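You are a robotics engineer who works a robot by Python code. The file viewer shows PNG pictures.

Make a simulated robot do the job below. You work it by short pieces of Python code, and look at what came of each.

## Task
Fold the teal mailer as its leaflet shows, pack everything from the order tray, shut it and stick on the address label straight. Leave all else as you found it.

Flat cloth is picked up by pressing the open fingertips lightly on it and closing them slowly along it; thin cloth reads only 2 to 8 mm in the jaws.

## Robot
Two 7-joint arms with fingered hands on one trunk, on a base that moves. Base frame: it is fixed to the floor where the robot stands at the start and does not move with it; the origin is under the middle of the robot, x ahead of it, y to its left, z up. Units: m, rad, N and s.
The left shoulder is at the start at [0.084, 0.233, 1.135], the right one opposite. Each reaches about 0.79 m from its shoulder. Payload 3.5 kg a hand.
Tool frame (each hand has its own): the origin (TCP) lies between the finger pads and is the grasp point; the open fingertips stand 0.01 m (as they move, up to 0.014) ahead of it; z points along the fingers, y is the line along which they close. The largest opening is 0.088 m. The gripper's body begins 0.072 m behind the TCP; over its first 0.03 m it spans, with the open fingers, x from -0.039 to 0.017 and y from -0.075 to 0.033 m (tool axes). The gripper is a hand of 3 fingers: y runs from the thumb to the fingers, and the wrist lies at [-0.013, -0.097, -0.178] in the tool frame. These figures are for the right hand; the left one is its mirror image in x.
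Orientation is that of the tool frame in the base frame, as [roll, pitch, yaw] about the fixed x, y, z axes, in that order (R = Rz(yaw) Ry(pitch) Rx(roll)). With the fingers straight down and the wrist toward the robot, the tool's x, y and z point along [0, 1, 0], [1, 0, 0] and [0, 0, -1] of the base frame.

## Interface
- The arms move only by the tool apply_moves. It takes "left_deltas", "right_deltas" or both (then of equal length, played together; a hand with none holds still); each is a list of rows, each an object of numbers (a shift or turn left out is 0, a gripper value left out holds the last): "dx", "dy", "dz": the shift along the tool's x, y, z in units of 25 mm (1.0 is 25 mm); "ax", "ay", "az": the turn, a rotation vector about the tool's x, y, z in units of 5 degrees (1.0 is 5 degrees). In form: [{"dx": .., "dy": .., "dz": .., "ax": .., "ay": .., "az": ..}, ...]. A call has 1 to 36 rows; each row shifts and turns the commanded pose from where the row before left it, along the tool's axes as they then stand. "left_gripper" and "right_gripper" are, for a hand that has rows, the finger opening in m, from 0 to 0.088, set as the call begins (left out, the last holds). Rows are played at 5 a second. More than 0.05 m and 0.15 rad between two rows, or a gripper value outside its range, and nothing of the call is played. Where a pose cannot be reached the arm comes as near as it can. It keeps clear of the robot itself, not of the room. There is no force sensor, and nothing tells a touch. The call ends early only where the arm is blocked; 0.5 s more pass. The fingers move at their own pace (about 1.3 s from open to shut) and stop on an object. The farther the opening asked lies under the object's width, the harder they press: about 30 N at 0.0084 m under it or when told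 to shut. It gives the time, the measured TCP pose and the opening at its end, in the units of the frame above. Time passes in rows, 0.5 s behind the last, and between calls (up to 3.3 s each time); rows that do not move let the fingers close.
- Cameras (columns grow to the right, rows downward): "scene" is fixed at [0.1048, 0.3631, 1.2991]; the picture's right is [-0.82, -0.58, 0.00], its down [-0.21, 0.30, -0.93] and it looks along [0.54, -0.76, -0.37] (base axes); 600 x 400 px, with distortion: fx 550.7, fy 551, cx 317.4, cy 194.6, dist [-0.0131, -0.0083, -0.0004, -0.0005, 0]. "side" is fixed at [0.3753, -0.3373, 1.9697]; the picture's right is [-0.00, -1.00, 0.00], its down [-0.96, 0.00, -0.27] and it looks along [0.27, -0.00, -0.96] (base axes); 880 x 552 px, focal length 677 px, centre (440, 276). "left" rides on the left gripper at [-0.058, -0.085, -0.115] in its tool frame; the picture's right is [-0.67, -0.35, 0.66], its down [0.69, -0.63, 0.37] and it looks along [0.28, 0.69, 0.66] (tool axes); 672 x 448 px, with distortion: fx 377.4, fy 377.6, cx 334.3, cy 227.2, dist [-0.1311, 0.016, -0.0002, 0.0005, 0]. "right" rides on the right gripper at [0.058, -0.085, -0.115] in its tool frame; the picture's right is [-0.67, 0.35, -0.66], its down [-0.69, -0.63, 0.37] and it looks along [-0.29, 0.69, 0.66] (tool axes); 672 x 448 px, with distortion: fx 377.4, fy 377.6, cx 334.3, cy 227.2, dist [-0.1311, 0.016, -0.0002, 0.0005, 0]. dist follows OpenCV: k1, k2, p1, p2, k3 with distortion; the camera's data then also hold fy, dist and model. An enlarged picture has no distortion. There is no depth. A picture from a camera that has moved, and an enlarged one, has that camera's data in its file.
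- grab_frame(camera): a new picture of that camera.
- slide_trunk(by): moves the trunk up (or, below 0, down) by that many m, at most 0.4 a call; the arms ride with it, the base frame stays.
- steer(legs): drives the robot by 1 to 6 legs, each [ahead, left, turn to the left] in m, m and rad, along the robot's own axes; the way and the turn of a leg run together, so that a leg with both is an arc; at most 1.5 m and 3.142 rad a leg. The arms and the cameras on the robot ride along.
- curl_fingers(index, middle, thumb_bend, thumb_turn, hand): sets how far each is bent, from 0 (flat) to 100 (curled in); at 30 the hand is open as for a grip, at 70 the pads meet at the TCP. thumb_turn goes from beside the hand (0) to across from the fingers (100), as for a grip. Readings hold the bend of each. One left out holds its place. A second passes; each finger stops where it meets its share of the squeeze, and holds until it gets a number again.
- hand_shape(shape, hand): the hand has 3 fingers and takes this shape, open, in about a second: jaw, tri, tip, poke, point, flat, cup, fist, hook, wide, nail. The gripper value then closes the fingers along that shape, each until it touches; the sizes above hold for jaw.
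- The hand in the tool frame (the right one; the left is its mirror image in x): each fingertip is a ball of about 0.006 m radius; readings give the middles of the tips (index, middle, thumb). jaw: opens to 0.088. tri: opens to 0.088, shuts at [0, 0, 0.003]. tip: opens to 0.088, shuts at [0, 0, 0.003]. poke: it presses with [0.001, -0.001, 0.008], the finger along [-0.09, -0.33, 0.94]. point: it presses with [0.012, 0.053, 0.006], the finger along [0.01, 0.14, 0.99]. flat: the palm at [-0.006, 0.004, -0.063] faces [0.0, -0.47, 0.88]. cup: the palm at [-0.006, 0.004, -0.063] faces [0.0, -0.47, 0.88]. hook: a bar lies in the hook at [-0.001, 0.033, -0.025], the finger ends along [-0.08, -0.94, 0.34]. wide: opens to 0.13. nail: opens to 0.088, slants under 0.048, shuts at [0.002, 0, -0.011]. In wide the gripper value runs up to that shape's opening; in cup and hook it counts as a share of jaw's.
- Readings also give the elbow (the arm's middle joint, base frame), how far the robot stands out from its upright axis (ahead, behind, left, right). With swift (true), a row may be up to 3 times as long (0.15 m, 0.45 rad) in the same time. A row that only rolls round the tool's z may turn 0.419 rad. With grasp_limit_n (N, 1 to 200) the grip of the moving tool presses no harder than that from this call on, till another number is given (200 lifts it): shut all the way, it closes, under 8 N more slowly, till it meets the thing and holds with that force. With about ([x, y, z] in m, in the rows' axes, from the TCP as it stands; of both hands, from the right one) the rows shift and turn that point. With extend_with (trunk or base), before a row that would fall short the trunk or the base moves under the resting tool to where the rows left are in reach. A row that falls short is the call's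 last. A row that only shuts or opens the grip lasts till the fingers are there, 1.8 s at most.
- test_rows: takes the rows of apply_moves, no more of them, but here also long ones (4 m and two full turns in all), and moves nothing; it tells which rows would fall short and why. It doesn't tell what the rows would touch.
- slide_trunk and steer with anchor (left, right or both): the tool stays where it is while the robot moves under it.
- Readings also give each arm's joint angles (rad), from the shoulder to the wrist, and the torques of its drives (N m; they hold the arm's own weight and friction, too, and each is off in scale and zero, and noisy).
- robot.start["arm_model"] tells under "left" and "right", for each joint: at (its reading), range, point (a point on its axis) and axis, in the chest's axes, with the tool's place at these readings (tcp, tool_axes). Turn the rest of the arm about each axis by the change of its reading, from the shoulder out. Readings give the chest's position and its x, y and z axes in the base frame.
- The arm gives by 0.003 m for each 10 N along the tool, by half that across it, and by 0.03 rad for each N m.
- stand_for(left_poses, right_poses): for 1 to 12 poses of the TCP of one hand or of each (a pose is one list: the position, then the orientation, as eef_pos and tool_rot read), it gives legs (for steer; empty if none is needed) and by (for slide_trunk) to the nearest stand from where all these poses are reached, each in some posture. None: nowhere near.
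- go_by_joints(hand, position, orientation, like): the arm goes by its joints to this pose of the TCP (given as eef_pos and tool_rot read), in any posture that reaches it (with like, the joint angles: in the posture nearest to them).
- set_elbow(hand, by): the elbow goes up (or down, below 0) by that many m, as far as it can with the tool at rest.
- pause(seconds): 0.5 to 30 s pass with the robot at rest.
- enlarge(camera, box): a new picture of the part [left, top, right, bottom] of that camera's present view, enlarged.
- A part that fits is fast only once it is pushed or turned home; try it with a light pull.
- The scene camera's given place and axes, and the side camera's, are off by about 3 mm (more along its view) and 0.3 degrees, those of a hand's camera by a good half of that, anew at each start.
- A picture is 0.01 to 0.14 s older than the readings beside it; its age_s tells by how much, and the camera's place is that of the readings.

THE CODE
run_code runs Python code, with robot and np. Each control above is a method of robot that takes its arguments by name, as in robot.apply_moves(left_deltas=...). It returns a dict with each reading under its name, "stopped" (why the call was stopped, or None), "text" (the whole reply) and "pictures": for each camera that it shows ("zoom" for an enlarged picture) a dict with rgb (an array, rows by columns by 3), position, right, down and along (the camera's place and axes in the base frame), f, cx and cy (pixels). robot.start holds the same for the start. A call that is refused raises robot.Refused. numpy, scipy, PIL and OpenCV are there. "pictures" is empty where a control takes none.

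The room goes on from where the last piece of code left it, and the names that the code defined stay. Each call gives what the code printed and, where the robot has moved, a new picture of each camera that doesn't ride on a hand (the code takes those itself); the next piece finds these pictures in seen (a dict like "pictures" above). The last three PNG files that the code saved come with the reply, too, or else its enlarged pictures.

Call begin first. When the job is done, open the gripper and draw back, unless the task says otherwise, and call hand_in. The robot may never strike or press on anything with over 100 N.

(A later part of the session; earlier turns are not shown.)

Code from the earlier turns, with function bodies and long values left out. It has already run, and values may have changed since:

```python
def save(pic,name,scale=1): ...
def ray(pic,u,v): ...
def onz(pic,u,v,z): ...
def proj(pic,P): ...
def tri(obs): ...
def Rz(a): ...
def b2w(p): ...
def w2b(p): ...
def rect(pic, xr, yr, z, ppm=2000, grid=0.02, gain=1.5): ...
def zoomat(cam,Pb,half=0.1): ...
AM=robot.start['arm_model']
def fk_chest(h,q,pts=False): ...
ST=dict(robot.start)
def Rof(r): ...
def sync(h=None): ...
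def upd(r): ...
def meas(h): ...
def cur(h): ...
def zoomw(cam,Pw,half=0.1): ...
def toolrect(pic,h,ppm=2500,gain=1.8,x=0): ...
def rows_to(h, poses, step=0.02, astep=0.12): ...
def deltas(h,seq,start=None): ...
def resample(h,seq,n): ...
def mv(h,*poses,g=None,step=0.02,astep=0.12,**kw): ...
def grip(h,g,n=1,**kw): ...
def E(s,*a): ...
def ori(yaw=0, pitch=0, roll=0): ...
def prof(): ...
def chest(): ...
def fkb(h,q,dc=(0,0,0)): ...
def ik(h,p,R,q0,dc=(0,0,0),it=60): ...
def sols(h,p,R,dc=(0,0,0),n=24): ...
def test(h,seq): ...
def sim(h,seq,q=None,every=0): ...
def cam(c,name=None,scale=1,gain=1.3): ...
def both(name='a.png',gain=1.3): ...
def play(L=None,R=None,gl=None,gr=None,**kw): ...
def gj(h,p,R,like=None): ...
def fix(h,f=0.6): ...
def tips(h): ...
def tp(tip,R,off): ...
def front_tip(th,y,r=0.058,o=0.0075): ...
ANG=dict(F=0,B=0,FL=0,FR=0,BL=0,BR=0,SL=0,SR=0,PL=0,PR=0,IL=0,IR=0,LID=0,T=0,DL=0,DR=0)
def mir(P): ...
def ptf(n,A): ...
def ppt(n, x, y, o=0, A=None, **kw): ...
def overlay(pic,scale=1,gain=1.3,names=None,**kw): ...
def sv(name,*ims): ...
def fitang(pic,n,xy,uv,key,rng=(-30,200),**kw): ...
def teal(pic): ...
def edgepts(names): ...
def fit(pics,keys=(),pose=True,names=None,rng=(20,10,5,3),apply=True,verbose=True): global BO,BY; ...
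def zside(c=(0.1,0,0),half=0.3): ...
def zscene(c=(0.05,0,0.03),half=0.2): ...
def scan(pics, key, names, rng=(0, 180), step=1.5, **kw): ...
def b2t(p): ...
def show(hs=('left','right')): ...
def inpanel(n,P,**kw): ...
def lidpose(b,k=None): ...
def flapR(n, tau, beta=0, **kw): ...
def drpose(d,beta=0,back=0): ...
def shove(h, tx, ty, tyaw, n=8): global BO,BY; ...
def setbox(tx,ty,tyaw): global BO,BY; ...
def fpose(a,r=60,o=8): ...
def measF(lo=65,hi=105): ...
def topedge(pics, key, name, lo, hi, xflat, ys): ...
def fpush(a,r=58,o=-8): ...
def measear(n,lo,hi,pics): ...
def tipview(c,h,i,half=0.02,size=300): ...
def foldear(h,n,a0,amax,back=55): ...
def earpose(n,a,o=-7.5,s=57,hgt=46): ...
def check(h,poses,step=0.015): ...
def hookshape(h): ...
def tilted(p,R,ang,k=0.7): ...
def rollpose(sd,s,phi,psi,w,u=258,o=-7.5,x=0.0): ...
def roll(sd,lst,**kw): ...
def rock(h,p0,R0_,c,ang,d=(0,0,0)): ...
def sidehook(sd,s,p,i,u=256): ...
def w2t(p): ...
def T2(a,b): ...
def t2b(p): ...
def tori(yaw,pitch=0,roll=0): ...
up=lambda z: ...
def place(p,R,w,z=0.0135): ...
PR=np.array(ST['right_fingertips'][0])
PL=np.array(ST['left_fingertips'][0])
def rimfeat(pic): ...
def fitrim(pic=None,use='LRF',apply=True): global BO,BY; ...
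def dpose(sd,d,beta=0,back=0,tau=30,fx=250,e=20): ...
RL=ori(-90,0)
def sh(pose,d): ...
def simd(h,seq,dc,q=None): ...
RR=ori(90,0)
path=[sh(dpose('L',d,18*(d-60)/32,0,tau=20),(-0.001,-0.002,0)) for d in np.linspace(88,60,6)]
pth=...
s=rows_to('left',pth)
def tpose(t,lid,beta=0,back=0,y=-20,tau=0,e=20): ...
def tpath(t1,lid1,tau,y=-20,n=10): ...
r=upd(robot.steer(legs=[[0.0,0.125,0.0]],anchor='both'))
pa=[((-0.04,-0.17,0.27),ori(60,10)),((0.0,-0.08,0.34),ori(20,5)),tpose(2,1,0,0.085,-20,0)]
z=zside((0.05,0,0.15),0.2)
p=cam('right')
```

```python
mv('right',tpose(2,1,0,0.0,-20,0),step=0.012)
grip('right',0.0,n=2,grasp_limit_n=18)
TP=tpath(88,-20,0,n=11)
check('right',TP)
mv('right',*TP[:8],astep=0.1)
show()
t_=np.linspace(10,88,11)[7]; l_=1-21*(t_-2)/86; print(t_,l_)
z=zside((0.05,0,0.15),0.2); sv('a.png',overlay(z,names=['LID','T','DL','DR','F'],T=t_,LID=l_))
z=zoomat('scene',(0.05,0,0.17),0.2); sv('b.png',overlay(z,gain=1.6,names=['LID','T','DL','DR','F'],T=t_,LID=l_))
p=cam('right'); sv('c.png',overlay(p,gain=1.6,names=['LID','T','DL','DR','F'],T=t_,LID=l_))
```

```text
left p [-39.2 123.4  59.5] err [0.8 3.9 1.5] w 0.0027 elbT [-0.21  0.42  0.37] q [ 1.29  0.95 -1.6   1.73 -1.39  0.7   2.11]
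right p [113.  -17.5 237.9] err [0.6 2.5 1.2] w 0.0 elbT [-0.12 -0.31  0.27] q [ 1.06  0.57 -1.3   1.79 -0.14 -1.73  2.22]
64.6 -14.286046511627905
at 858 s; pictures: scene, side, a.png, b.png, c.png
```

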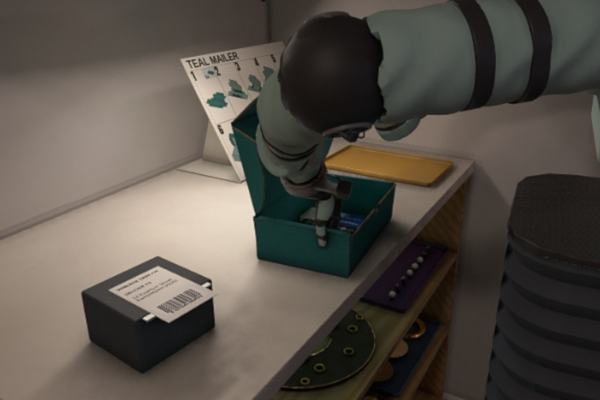

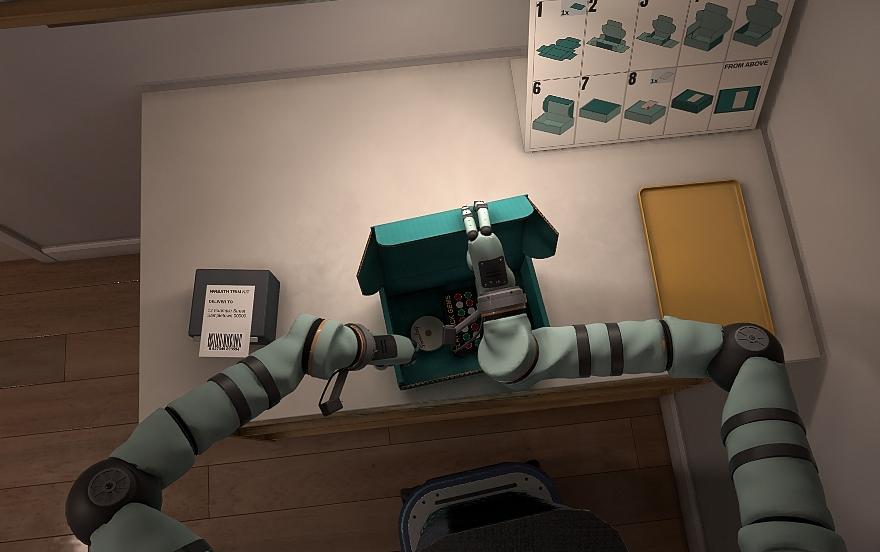

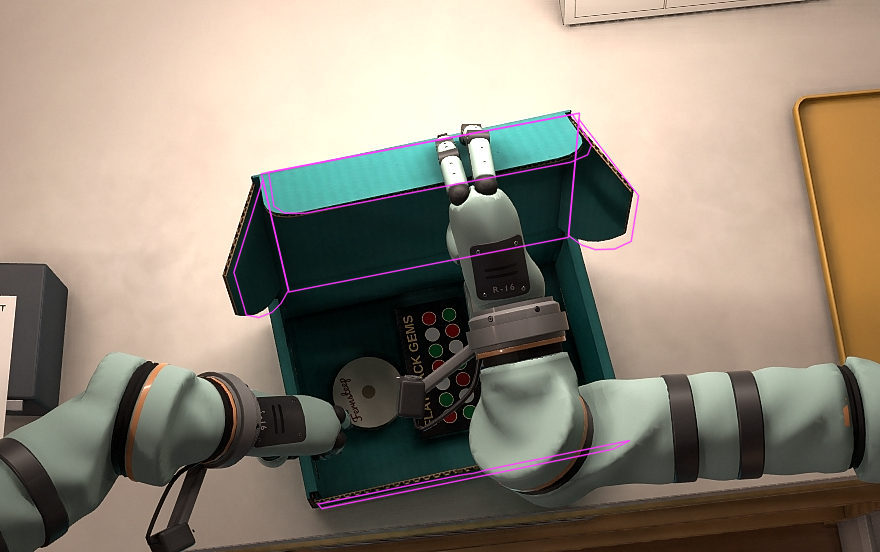

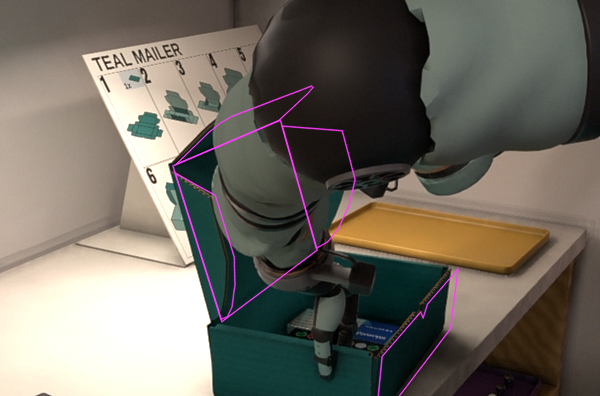

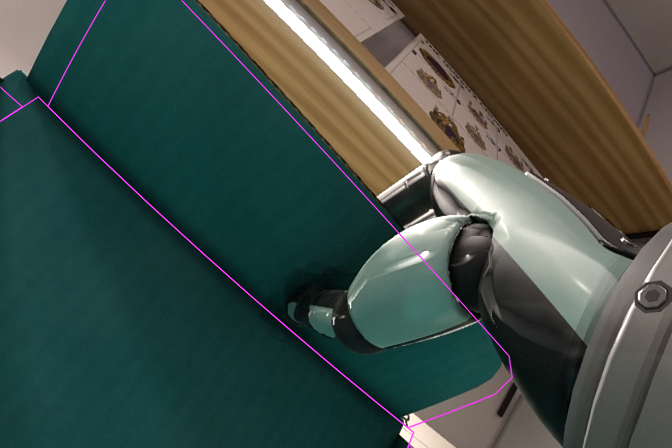

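```python
mv('right',*[sh(p,(0,0.003,0)) for p in TP[8:]],astep=0.08)
show(['right'])
z=zside((0.05,0,0.15),0.2); sv('a.png',overlay(z,names=['LID','T','DL','DR','F'],T=88,LID=-20))
z=zoomat('scene',(0.0,0,0.13),0.2); sv('b.png',overlay(z,gain=1.6,names=['LID','T','DL','DR','F'],T=88,LID=-20))
p=cam('left'); sv('c.png',overlay(p,gain=1.6,names=['LID','T','DL','DR','F'],T=88,LID=-20))
for t,l in ((88,-20),(95,-24),(98,-26)):
    p_,R_=tpose(t,l,17); w=p_+R_@np.array([-0.013,-0.097,-0.178]); print(t,l,(w*1000).round(0),np.hypot(w[0]+0.082,w[2]-0.076).round(3))
```

```text
right p [123.2 -17.1 227.5] err [-0.3 -0.1  1.1] w 0.0 elbT [-0.13 -0.29  0.25] q [ 1.04  0.48 -1.41  1.52 -0.5  -1.79  2.5 ]
88 -20 [-66. -33. 154.] 0.079
95 -24 [-52. -33. 139.] 0.069
98 -26 [-46. -33. 132.] 0.067
at 860 s; pictures: scene, side, a.png, b.png, c.png
```

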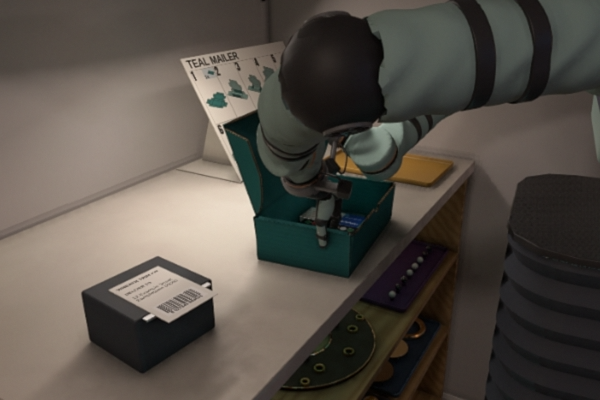

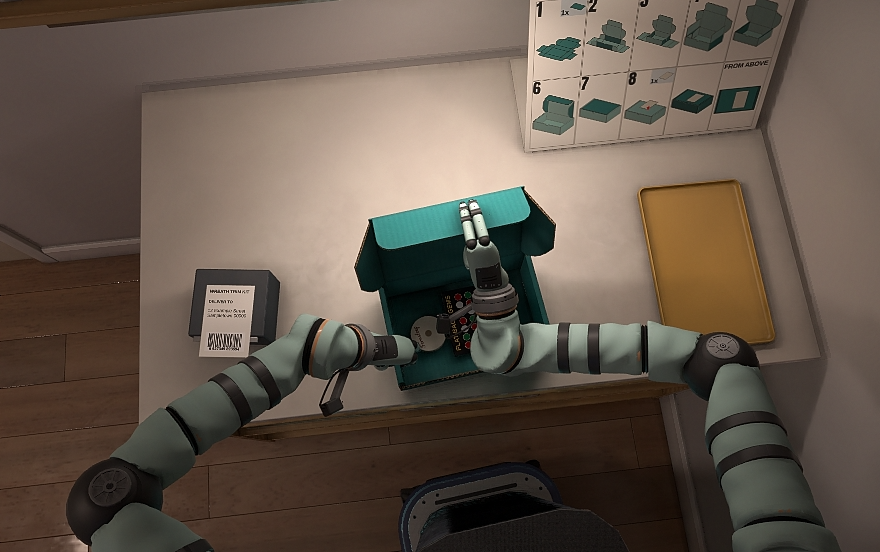

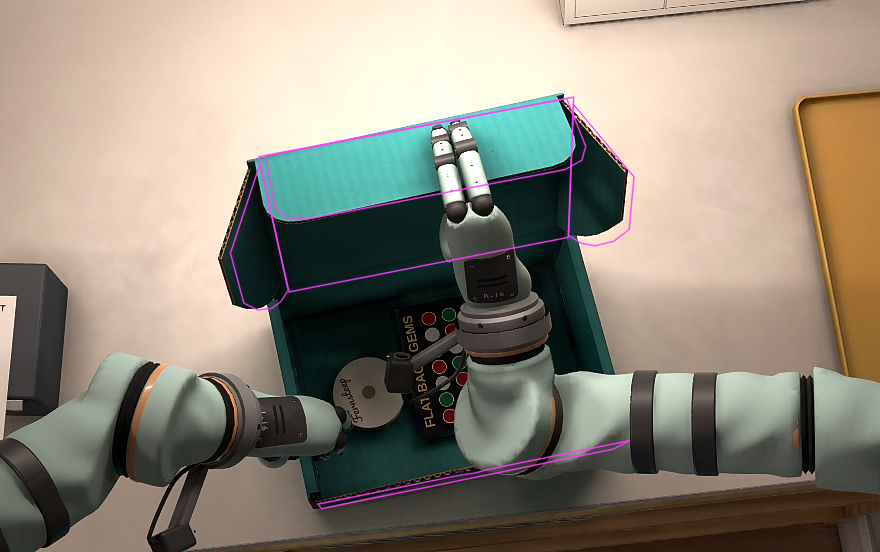

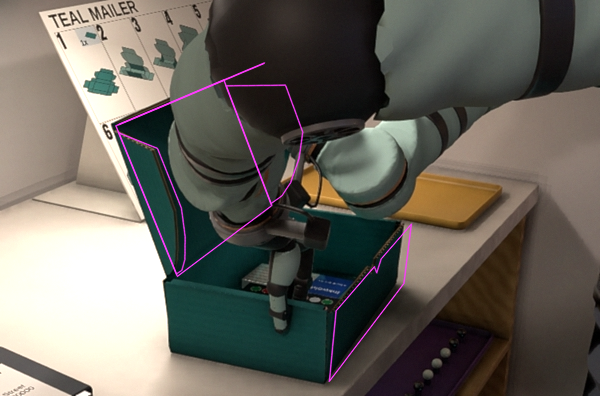

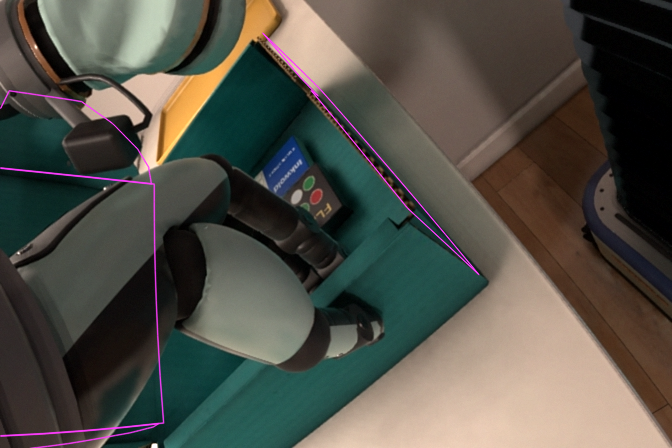

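```python
mv('right',sh(tpose(95,-24,17),(0,0.003,0)),astep=0.05)
p=cam('left'); sv('c.png',overlay(p,gain=1.6,names=['LID','T','DL','DR','F'],T=95,LID=-24))
path=[sh(tpose(t,-24+20*(95-t)/39,17*(t-56)/39),(0,0.003,0)) for t in np.linspace(88,56,5)]
mv('right',*path,astep=0.1)
grip('right',0.04,n=3)
mv('right',sh(tpose(56,-4,0,0.09),(0,0.003,0)),step=0.015)
grip('left',0.035,n=3)
mv('left',((-0.04,0.1195,0.12),RL),((-0.06,0.22,0.15),ori(-80,10)),step=0.015)
mv('right',((-0.06,-0.2,0.22),ori(30,35)))
show()
pic=fitrim(use='LF')
z=zside((0.05,0,0.12),0.18); ANG['T']=56; ANG['LID']=-4
fit([z],keys=('LID','T','DL','DR'),pose=False,names=['LID','T','DL','DR'],rng=(15,10,5,3))
sv('a.png',overlay(z,names=['LID','T','DL','DR','F']))
z=zoomat('scene',(0.0,0,0.13),0.2); sv('b.png',overlay(z,gain=1.6,names=['LID','T','DL','DR','F']))
```

```text
ENDED: ['time: 874.2', 'right hand out of reach, approached as far as the arm can: row 7 (row 7: joint 4 at its end (1 is at the shoulder); short by 0.014 m and 0.035 rad)', "right joints allow a turn about the tool's z of: [0.0, -5.236]"]
right p [ -26.8 -120.2  252.9] err [33.2 79.8 32.9] w 0.0403 elbT [-0.32 -0.3   0.1 ] q [ 0.2   0.21 -0.18  2.51  0.56 -1.47  0.58]
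Traceback (most recent call last):
  File "code122", line 9, in <module>
    mv('right',((-0.06,-0.2,0.22),ori(30,35)))
    ~~^^^^^^^^^^^^^^^^^^^^^^^^^^^^^^^^^^^^^^^^
  File "code9", line 65, in mv
    return play(L=s,gl=g,**kw) if h=='left' else play(R=s,gr=g,**kw)
                                                 ~~~~^^^^^^^^^^^^^^^
  File "code13", line 22, in play
    raise RuntimeError('move ended early')
RuntimeError: move ended early
at 874 s; pictures: scene, side, c.png
```

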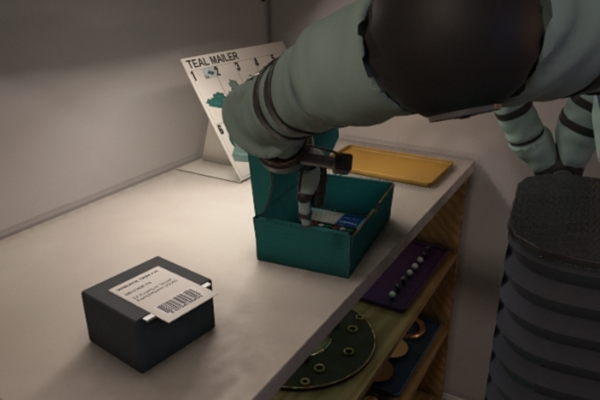

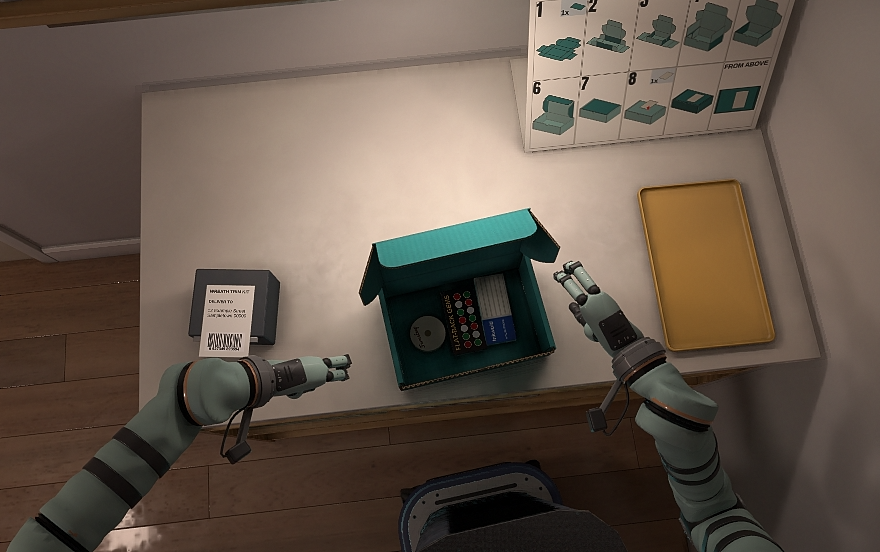

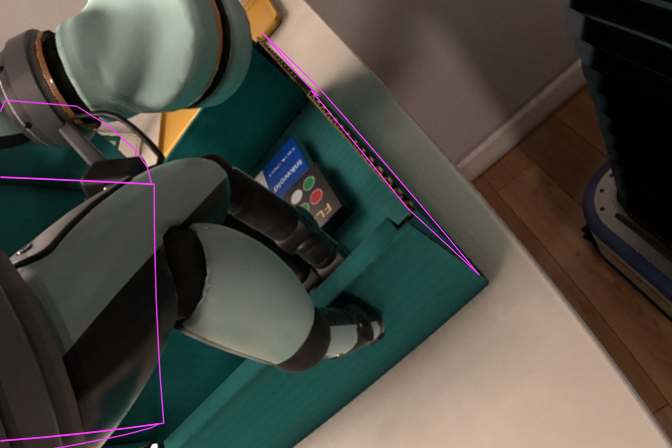

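```python
r=upd(robot.steer(legs=[[-0.11,0.0,0.0]])); print(r['stopped']); sync(); print(chest()[1]); show()
pic=fitrim(use='LRF')
z=zside((0.05,0,0.12),0.18); ANG['T']=56; ANG['LID']=-4
z2=zoomat('scene',(0.0,0,0.13),0.2)
fit([z,z2],keys=('LID','T','DL','DR'),pose=False,names=['LID','T','DL','DR'],rng=(15,10,5,3))
sv('a.png',overlay(z,names=['LID','T','DL','DR','F']))
sv('b.png',overlay(z2,gain=1.6,names=['LID','T','DL','DR','F']))
```

```text
None
[-0.5902  0.0156  0.3864]
left p [-172.7  222.8  149.4] err [0. 0. 0.] w 0.0348 elbT [-0.43  0.49  0.41] q [ 1.15  1.42 -1.38  1.96 -1.07  0.74  1.86]
right p [-137.4 -120.   254.3] err [0. 0. 0.] w 0.0403 elbT [-0.43 -0.31  0.1 ] q [ 0.2   0.21 -0.18  2.51  0.55 -1.47  0.58]
rim [4.3 5.  2. ] e 0.009 table [11.9 16.4  0. ] yaw 7.1
fit  {'LID': -3.9, 'T': 59.4, 'DL': 54.7, 'DR': 64.8} n [169, 131] med 0.44
at 876 s; pictures: scene, side, a.png, b.png
```

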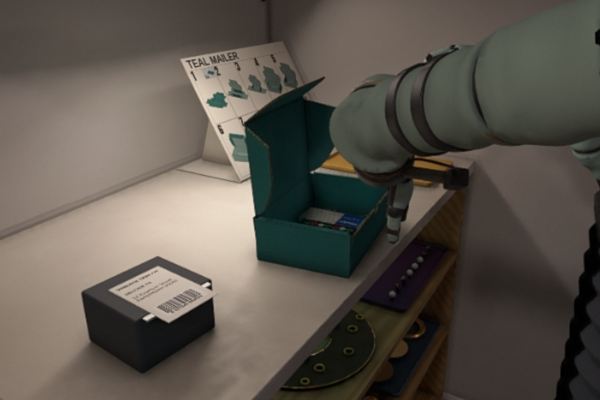

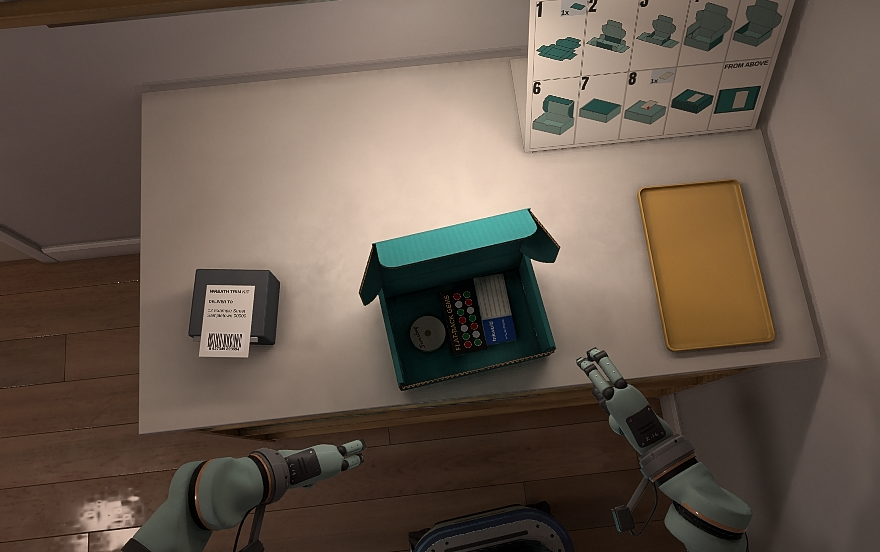

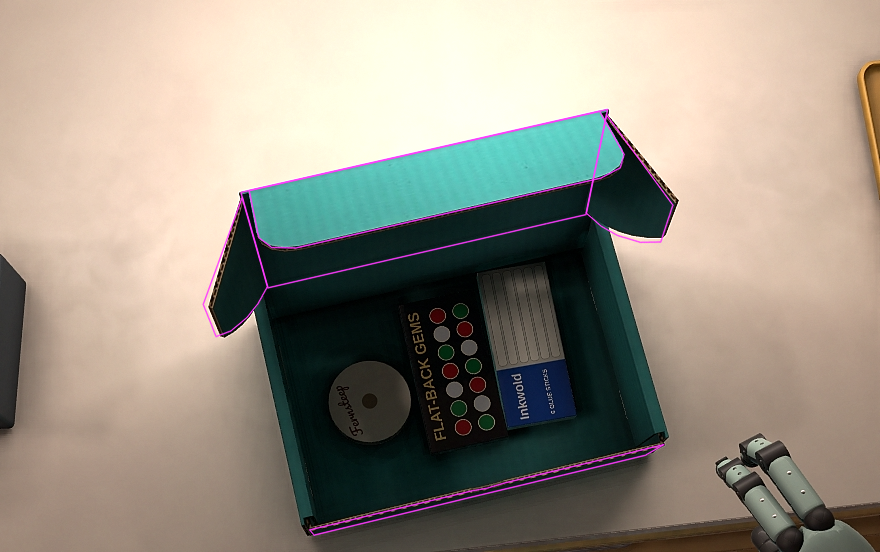

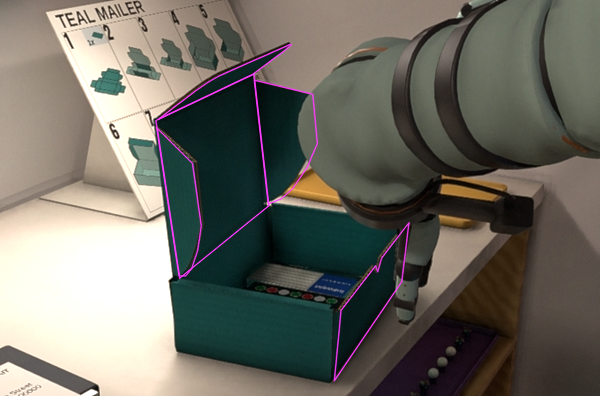

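```python
ANG['DL']=59; ANG['DR']=62
upd(robot.hand_shape(shape='point',hand='left')); upd(robot.hand_shape(shape='point',hand='right')); upd(robot.pause(seconds=1.5))
print(ST['left_fingertips'],ST['right_fingertips'],PL,PR)
PL=np.array(ST['left_fingertips'][0]); PR=np.array(ST['right_fingertips'][0])
def fpose(sd,d,lid,off=8,fx=275,e=48,hd=25,pi=30):
    sg=1 if sd=='L' else -1; n='D'+sd
    return tp(ppt(n,fx,sg*(112+e),-off,**{n:d,'LID':lid}),ori(-sg*hd,pi),PL if sd=='L' else PR)
def fpath(sd): return [fpose(sd,60,-4,25)]+[fpose(sd,d,-4+(d-60)*0.35) for d in (60,70,80,88,94)]+[fpose(sd,94,l) for l in range(15,66,5)]
QN=np.array([0.4,0.8,-0.4,2.0,1.0,-1.0,0.5])
for sd,h in (('R','right'),('L','left')):
    P_=fpath(sd); sim(h,rows_to(h,P_))
q,e,P=ik('left',*fpath('L')[0],np.array(ST['right_joint angles'])); print(q.round(2),e,P[3].round(2)); sim('left',fpath('L'),q=q)
```

```text
[[-0.0126, 0.0527, -0.0003], [0.0073, -0.0055, -0.048], [-0.0148, 0.026, -0.0221]] [[0.0105, 0.0531, -0.0004], [-0.0083, -0.0056, -0.0477], [0.0153, 0.0258, -0.0231]] [-0.0118  0.0534  0.    ] [ 0.012   0.0527 -0.0002]
right sim end q [ 0.13  0.37 -0.21  1.9   0.76 -0.83  0.07] elb [-0.51 -0.31  0.11] wr [-0.24 -0.23  0.17] margin 0.07 err 0.0002 min|q6| 0.83
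left sim end q [ 1.56  0.81 -2.29  1.95 -0.12 -1.22  2.8 ] elb [-0.25  0.39  0.41] wr [-0.24  0.23  0.17] margin 0.16 err 0.0001 min|q6| 0.01
[ 0.55  0.39 -0.14  1.69  0.86 -1.08  0.25] 1.6044333362852027e-05 [-0.36  0.36  0.16]
left sim end q [ 0.13  0.28 -0.29  1.93  0.52 -0.87  0.24] elb [-0.49  0.34  0.1 ] wr [-0.24  0.23  0.17] margin 0.52 err 0.0002 min|q6| 0.87
at 881 s; pictures: scene, side
```

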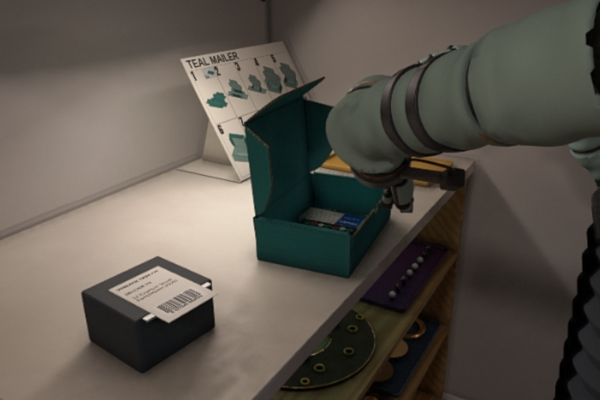

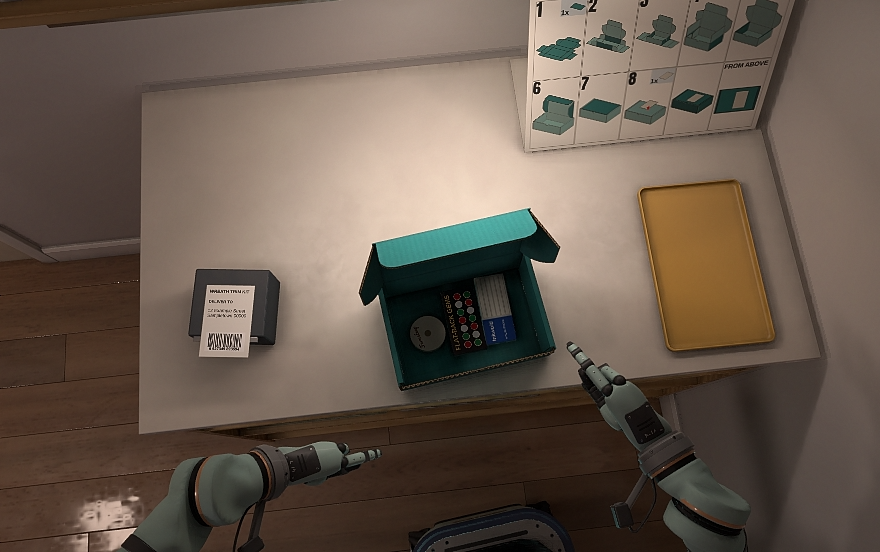

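```python
pa=((-0.10,0.36,0.30),ori(-50,20))
check('left',[pa]); mv('left',pa); show(['left'])
q,e,P=ik('left',(-0.10,0.36,0.30),ori(-25,30),q); print(q.round(2),e,P[3].round(2))
gj('left',(-0.10,0.36,0.30),ori(-25,30),like=q)
fix('right'); fix('left')
def both(L,R,step=0.02,astep=0.12,**kw):
    return play(L=rows_to('left',L,step,astep),R=rows_to('right',R,step,astep),**kw)
both([sh(fpose('L',60,-4,25),(-0.05,0.03,0.0))],[sh(fpose('R',60,-4,25),(-0.05,-0.03,0.0))])
fix('right'); fix('left')
both([fpose('L',60,-4,22)],[fpose('R',60,-4,22)],step=0.012)
show(); print(inpanel('DL',tips('left')[0]),inpanel('DR',tips('right')[0]))
z=zside((0.05,0,0.12),0.18);sv('a.png',overlay(z,names=['LID','T','DL','DR','F']))
sv('b.png',overlay(cam('left'),gain=1.6,names=['LID','T','DL','DR','F','PL']),overlay(cam('right'),gain=1.6,names=['LID','T','DL','DR','F','PR']))
```

```text
left p [-99.  360.5 300.3] err [1.  0.5 0.3] w 0.0001 elbT [-0.52  0.51  0.47] q [ 1.16  1.78 -1.18  1.82 -0.76  0.76  1.97]
[ 0.27  0.87  0.35  2.11  1.56 -1.41  0.37] 3.915316271786301e-05 [-0.46  0.5   0.21]
left p [-99.5 360.2 299.6] err [ 0.5  0.2 -0.4] w 0.0001 elbT [-0.55  0.51  0.33] q [ 0.09  1.35  0.17  2.1   1.52 -0.82  0.39]
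left p [ 29.9 185.1 175.9] err [-0.2 -0.6  1.9] w 0.0001 elbT [-0.39  0.4   0.21] q [ 0.63  0.68 -0.43  1.72  0.82 -0.89  0.55]
right p [  29.1 -182.9  173.5] err [ 0.1  1.  -0.2] w 0.0 elbT [-0.33 -0.36  0.16] q [ 0.55  0.46 -0.09  1.65  1.02 -1.06  0.12]
[277.  160.3 -20.3] [ 275.  -158.4  -23. ]
at 891 s; pictures: scene, side, a.png, b.png
```

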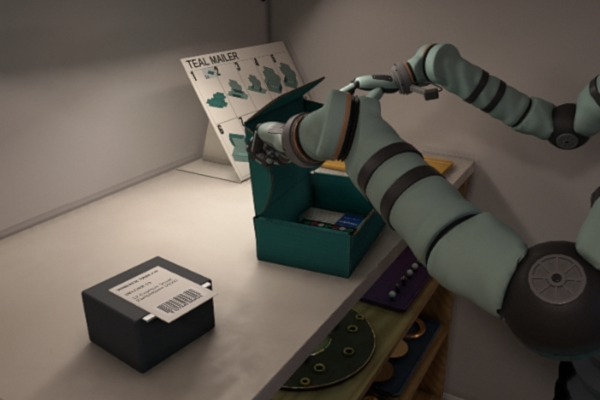

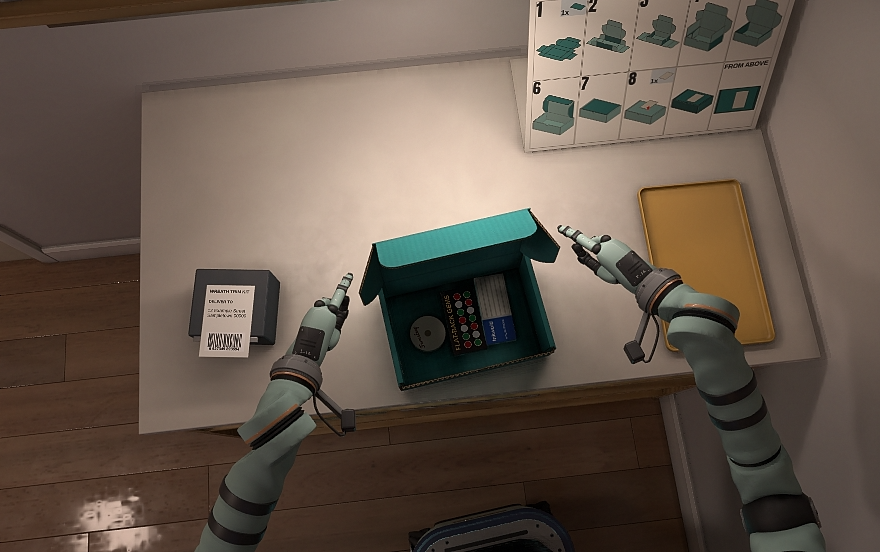

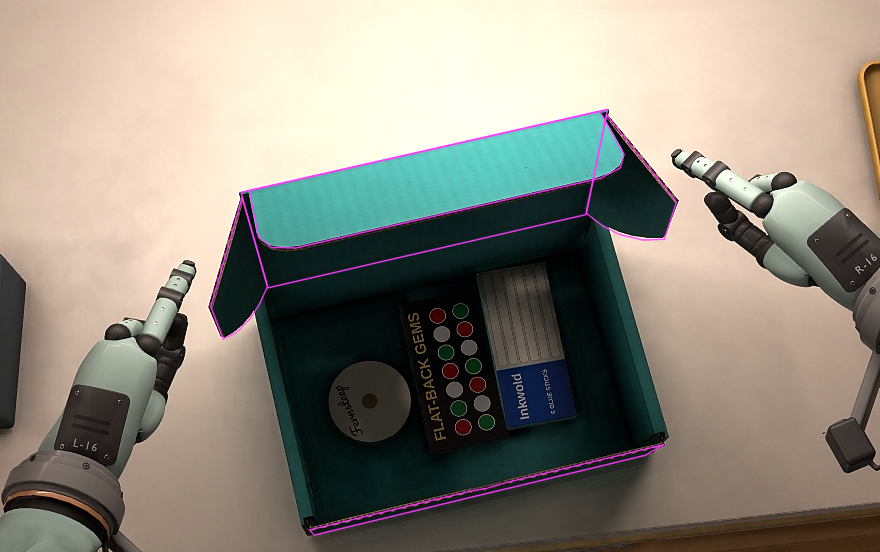

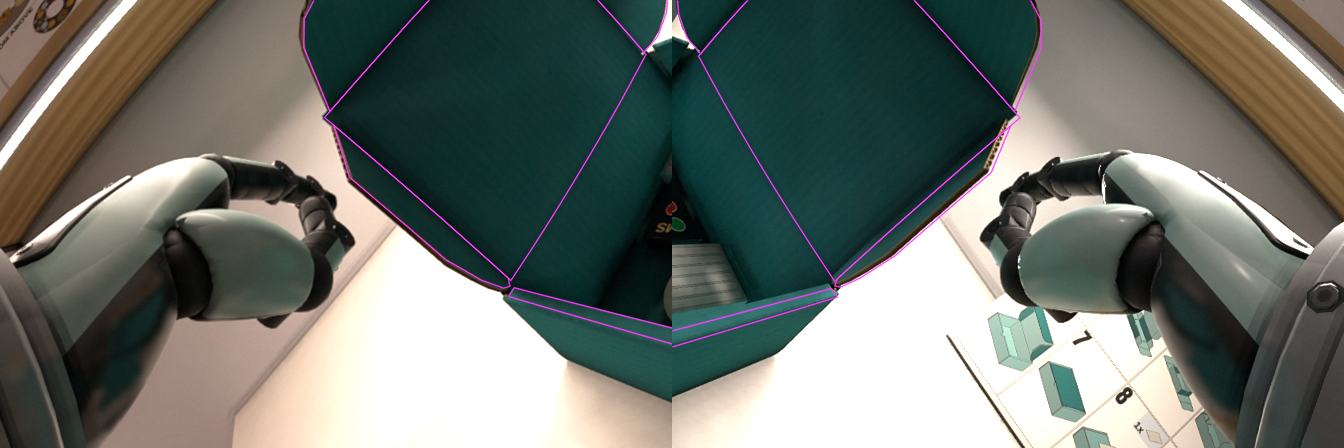

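```python
DS=(62,70,78,86,94)
both([fpose('L',d,-4+(d-60)*0.35) for d in DS],[fpose('R',d,-4+(d-60)*0.35) for d in DS],step=0.006)
show()
ANG.update(DL=92,DR=92,LID=8)
def look3():
    z=zside((0.02,0,0.12),0.18); pl=cam('left'); pr=cam('right')
    return z,pl,pr
def save3(z,pl,pr):
    sv('a.png',overlay(z,names=['LID','T','DL','DR','F']))
    sv('b.png',overlay(pl,gain=1.8,names=['LID','T','DL','DR','F']),overlay(pr,gain=1.8,names=['LID','T','DL','DR','F']))
z,pl,pr=look3()
fit([z],keys=('LID','T'),pose=False,names=['LID','T'],rng=(10,5,3))
print(inpanel('DL',tips('left')[0]),inpanel('DR',tips('right')[0]))
save3(z,pl,pr)
zl=zoomw('left',b2w((0.07,0.114,0.08)),0.04); zr=zoomw('right',b2w((0.07,-0.114,0.08)),0.04)
sv('c.png',np.clip(zl['rgb']*2.0,0,255).astype(np.uint8),np.clip(zr['rgb']*2.0,0,255).astype(np.uint8))
```

```text
left p [-13.9 149.1 166. ] err [-0.8  1.8 -0.3] w 0.0802 elbT [-0.41  0.38  0.18] q [ 0.54  0.6  -0.44  1.89  0.67 -1.02  0.69]
right p [ -13.5 -145.7  165.7] err [ 0.8 -0.2 -0.3] w 0.0806 elbT [-0.35 -0.34  0.14] q [ 0.44  0.4  -0.13  1.85  0.88 -1.12  0.26]
fit  {'LID': 7.2, 'T': 55.3} n [150] med 0.45
[273.8 162.9  -9.1] [ 275.  -161.8   -6.5]
at 894 s; pictures: scene, side, a.png, b.png, c.png
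```

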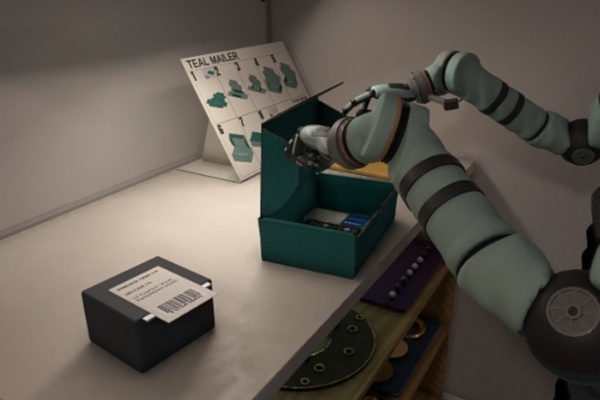

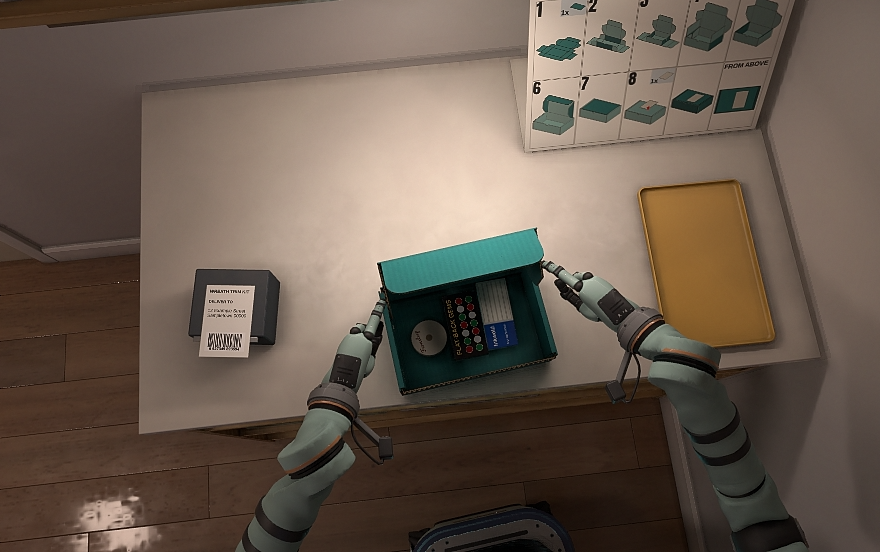

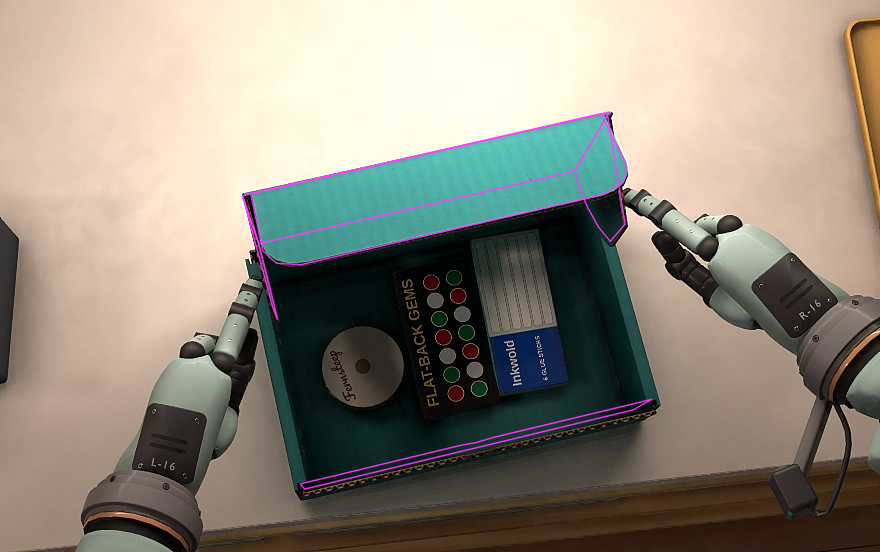

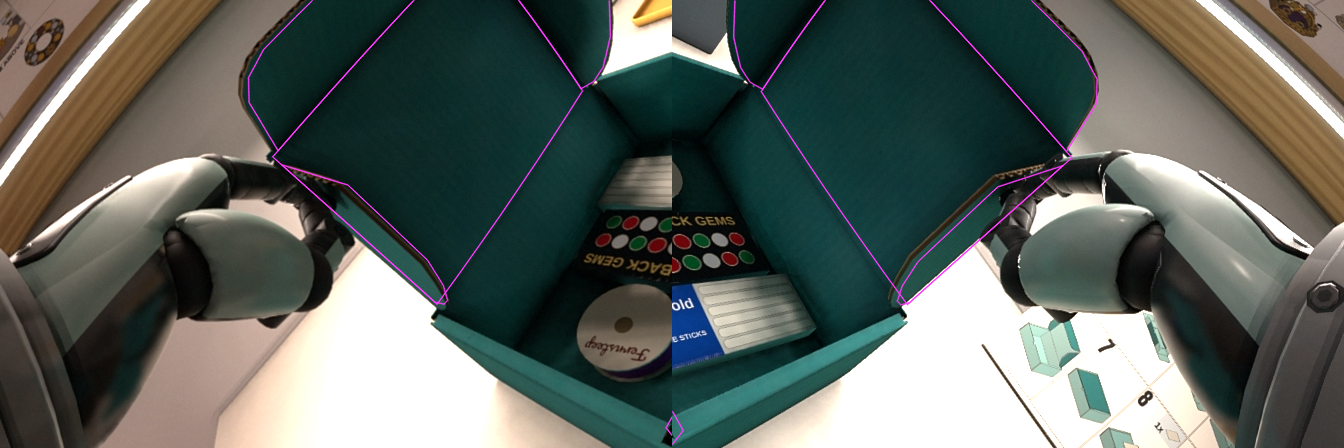

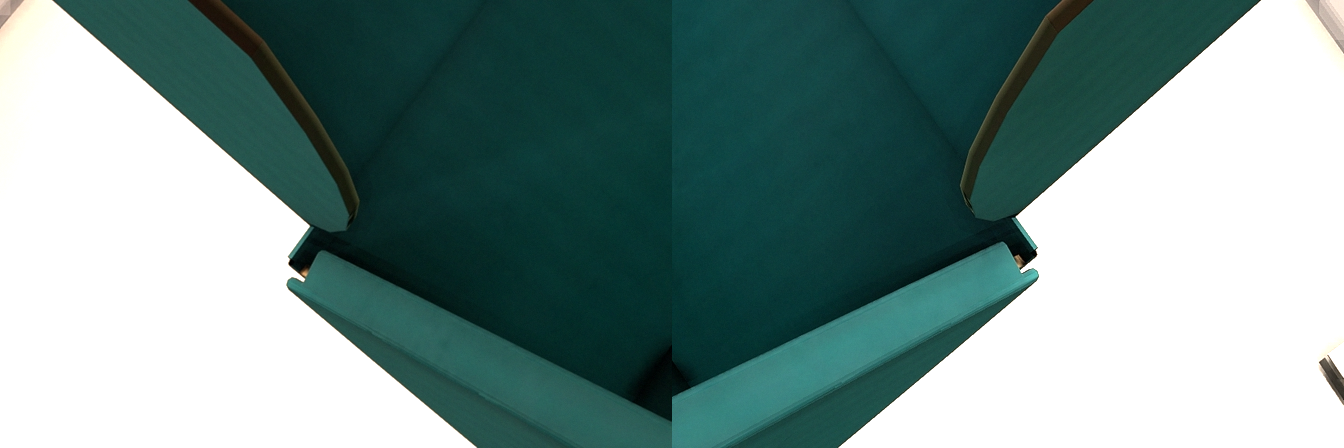

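```python
fitrim(use='RF')
z=zside((0.02,0,0.12),0.18)
fit([z],keys=('LID','T'),pose=False,names=['LID','T'],rng=(10,5,3))
print(inpanel('DL',tips('left')[0]),inpanel('DR',tips('right')[0]))
def arc(h,dl,ds=0,dy=0,n=4):
    # rotate the fingertip about the lid hinge by dl degrees (closing), with radial slip ds (m) and sideways dy
    p,R=cur(h); off=PL if h=='left' else PR; t=p+R@off; H=ppt('LID',152.5,0); v=t-H; out=[]
    for k in np.linspace(0,1,n+1)[1:]:
        w=E('y',-dl*k)@v; r=np.hypot(w[0],w[2]); w[[0,2]]*=(r+ds*k)/r; w[1]+=dy*k
        out.append(tp(H+w,R,off))
    return out
both(arc('left',18,-0.004),arc('right',18,-0.004),step=0.008)
ANG['LID']+=18
fitrim(use='RF')
z,pl,pr=look3()
fit([z],keys=('LID','T'),pose=False,names=['LID','T'],rng=(10,5,3))
print(inpanel('DL',tips('left')[0]),inpanel('DR',tips('right')[0])); show()
save3(z,pl,pr)
zl=zoomw('left',b2w((0.07,0.114,0.08)),0.04); zr=zoomw('right',b2w((0.07,-0.114,0.08)),0.04)
sv('c.png',np.clip(zl['rgb']*2.0,0,255).astype(np.uint8),np.clip(zr['rgb']*2.0,0,255).astype(np.uint8))
```

```text
rim [-8.4 -0.5 -0.4] e 0.020 table [ 3.7 14.9  0. ] yaw 6.7
fit  {'LID': 4.1, 'T': 58.4} n [153] med 0.09
[270.7 161.7  -9.8] [ 271.9 -159.2   -5.7]
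rim [-1.1  0.1  0.2] e 0.011 table [ 2.6 14.8  0. ] yaw 6.9
fit  {'LID': 24.6, 'T': 47.7} n [39] med 0.71
[269.1 151.3  -6. ] [ 268.4 -153.9   -5.6]
left p [-35.3 148.  142.4] err [-0.2  0.2  0.9] w 0.0 elbT [-0.44  0.38  0.16] q [ 0.42  0.59 -0.44  1.98  0.59 -1.    0.7 ]
right p [ -35.8 -145.1  141.1] err [-0.2 -0.1 -0.6] w 0.0806 elbT [-0.39 -0.35  0.12] q [ 0.32  0.38 -0.14  1.94  0.84 -1.09  0.24]
at 896 s; pictures: scene, side, a.png, b.png, c.png
```

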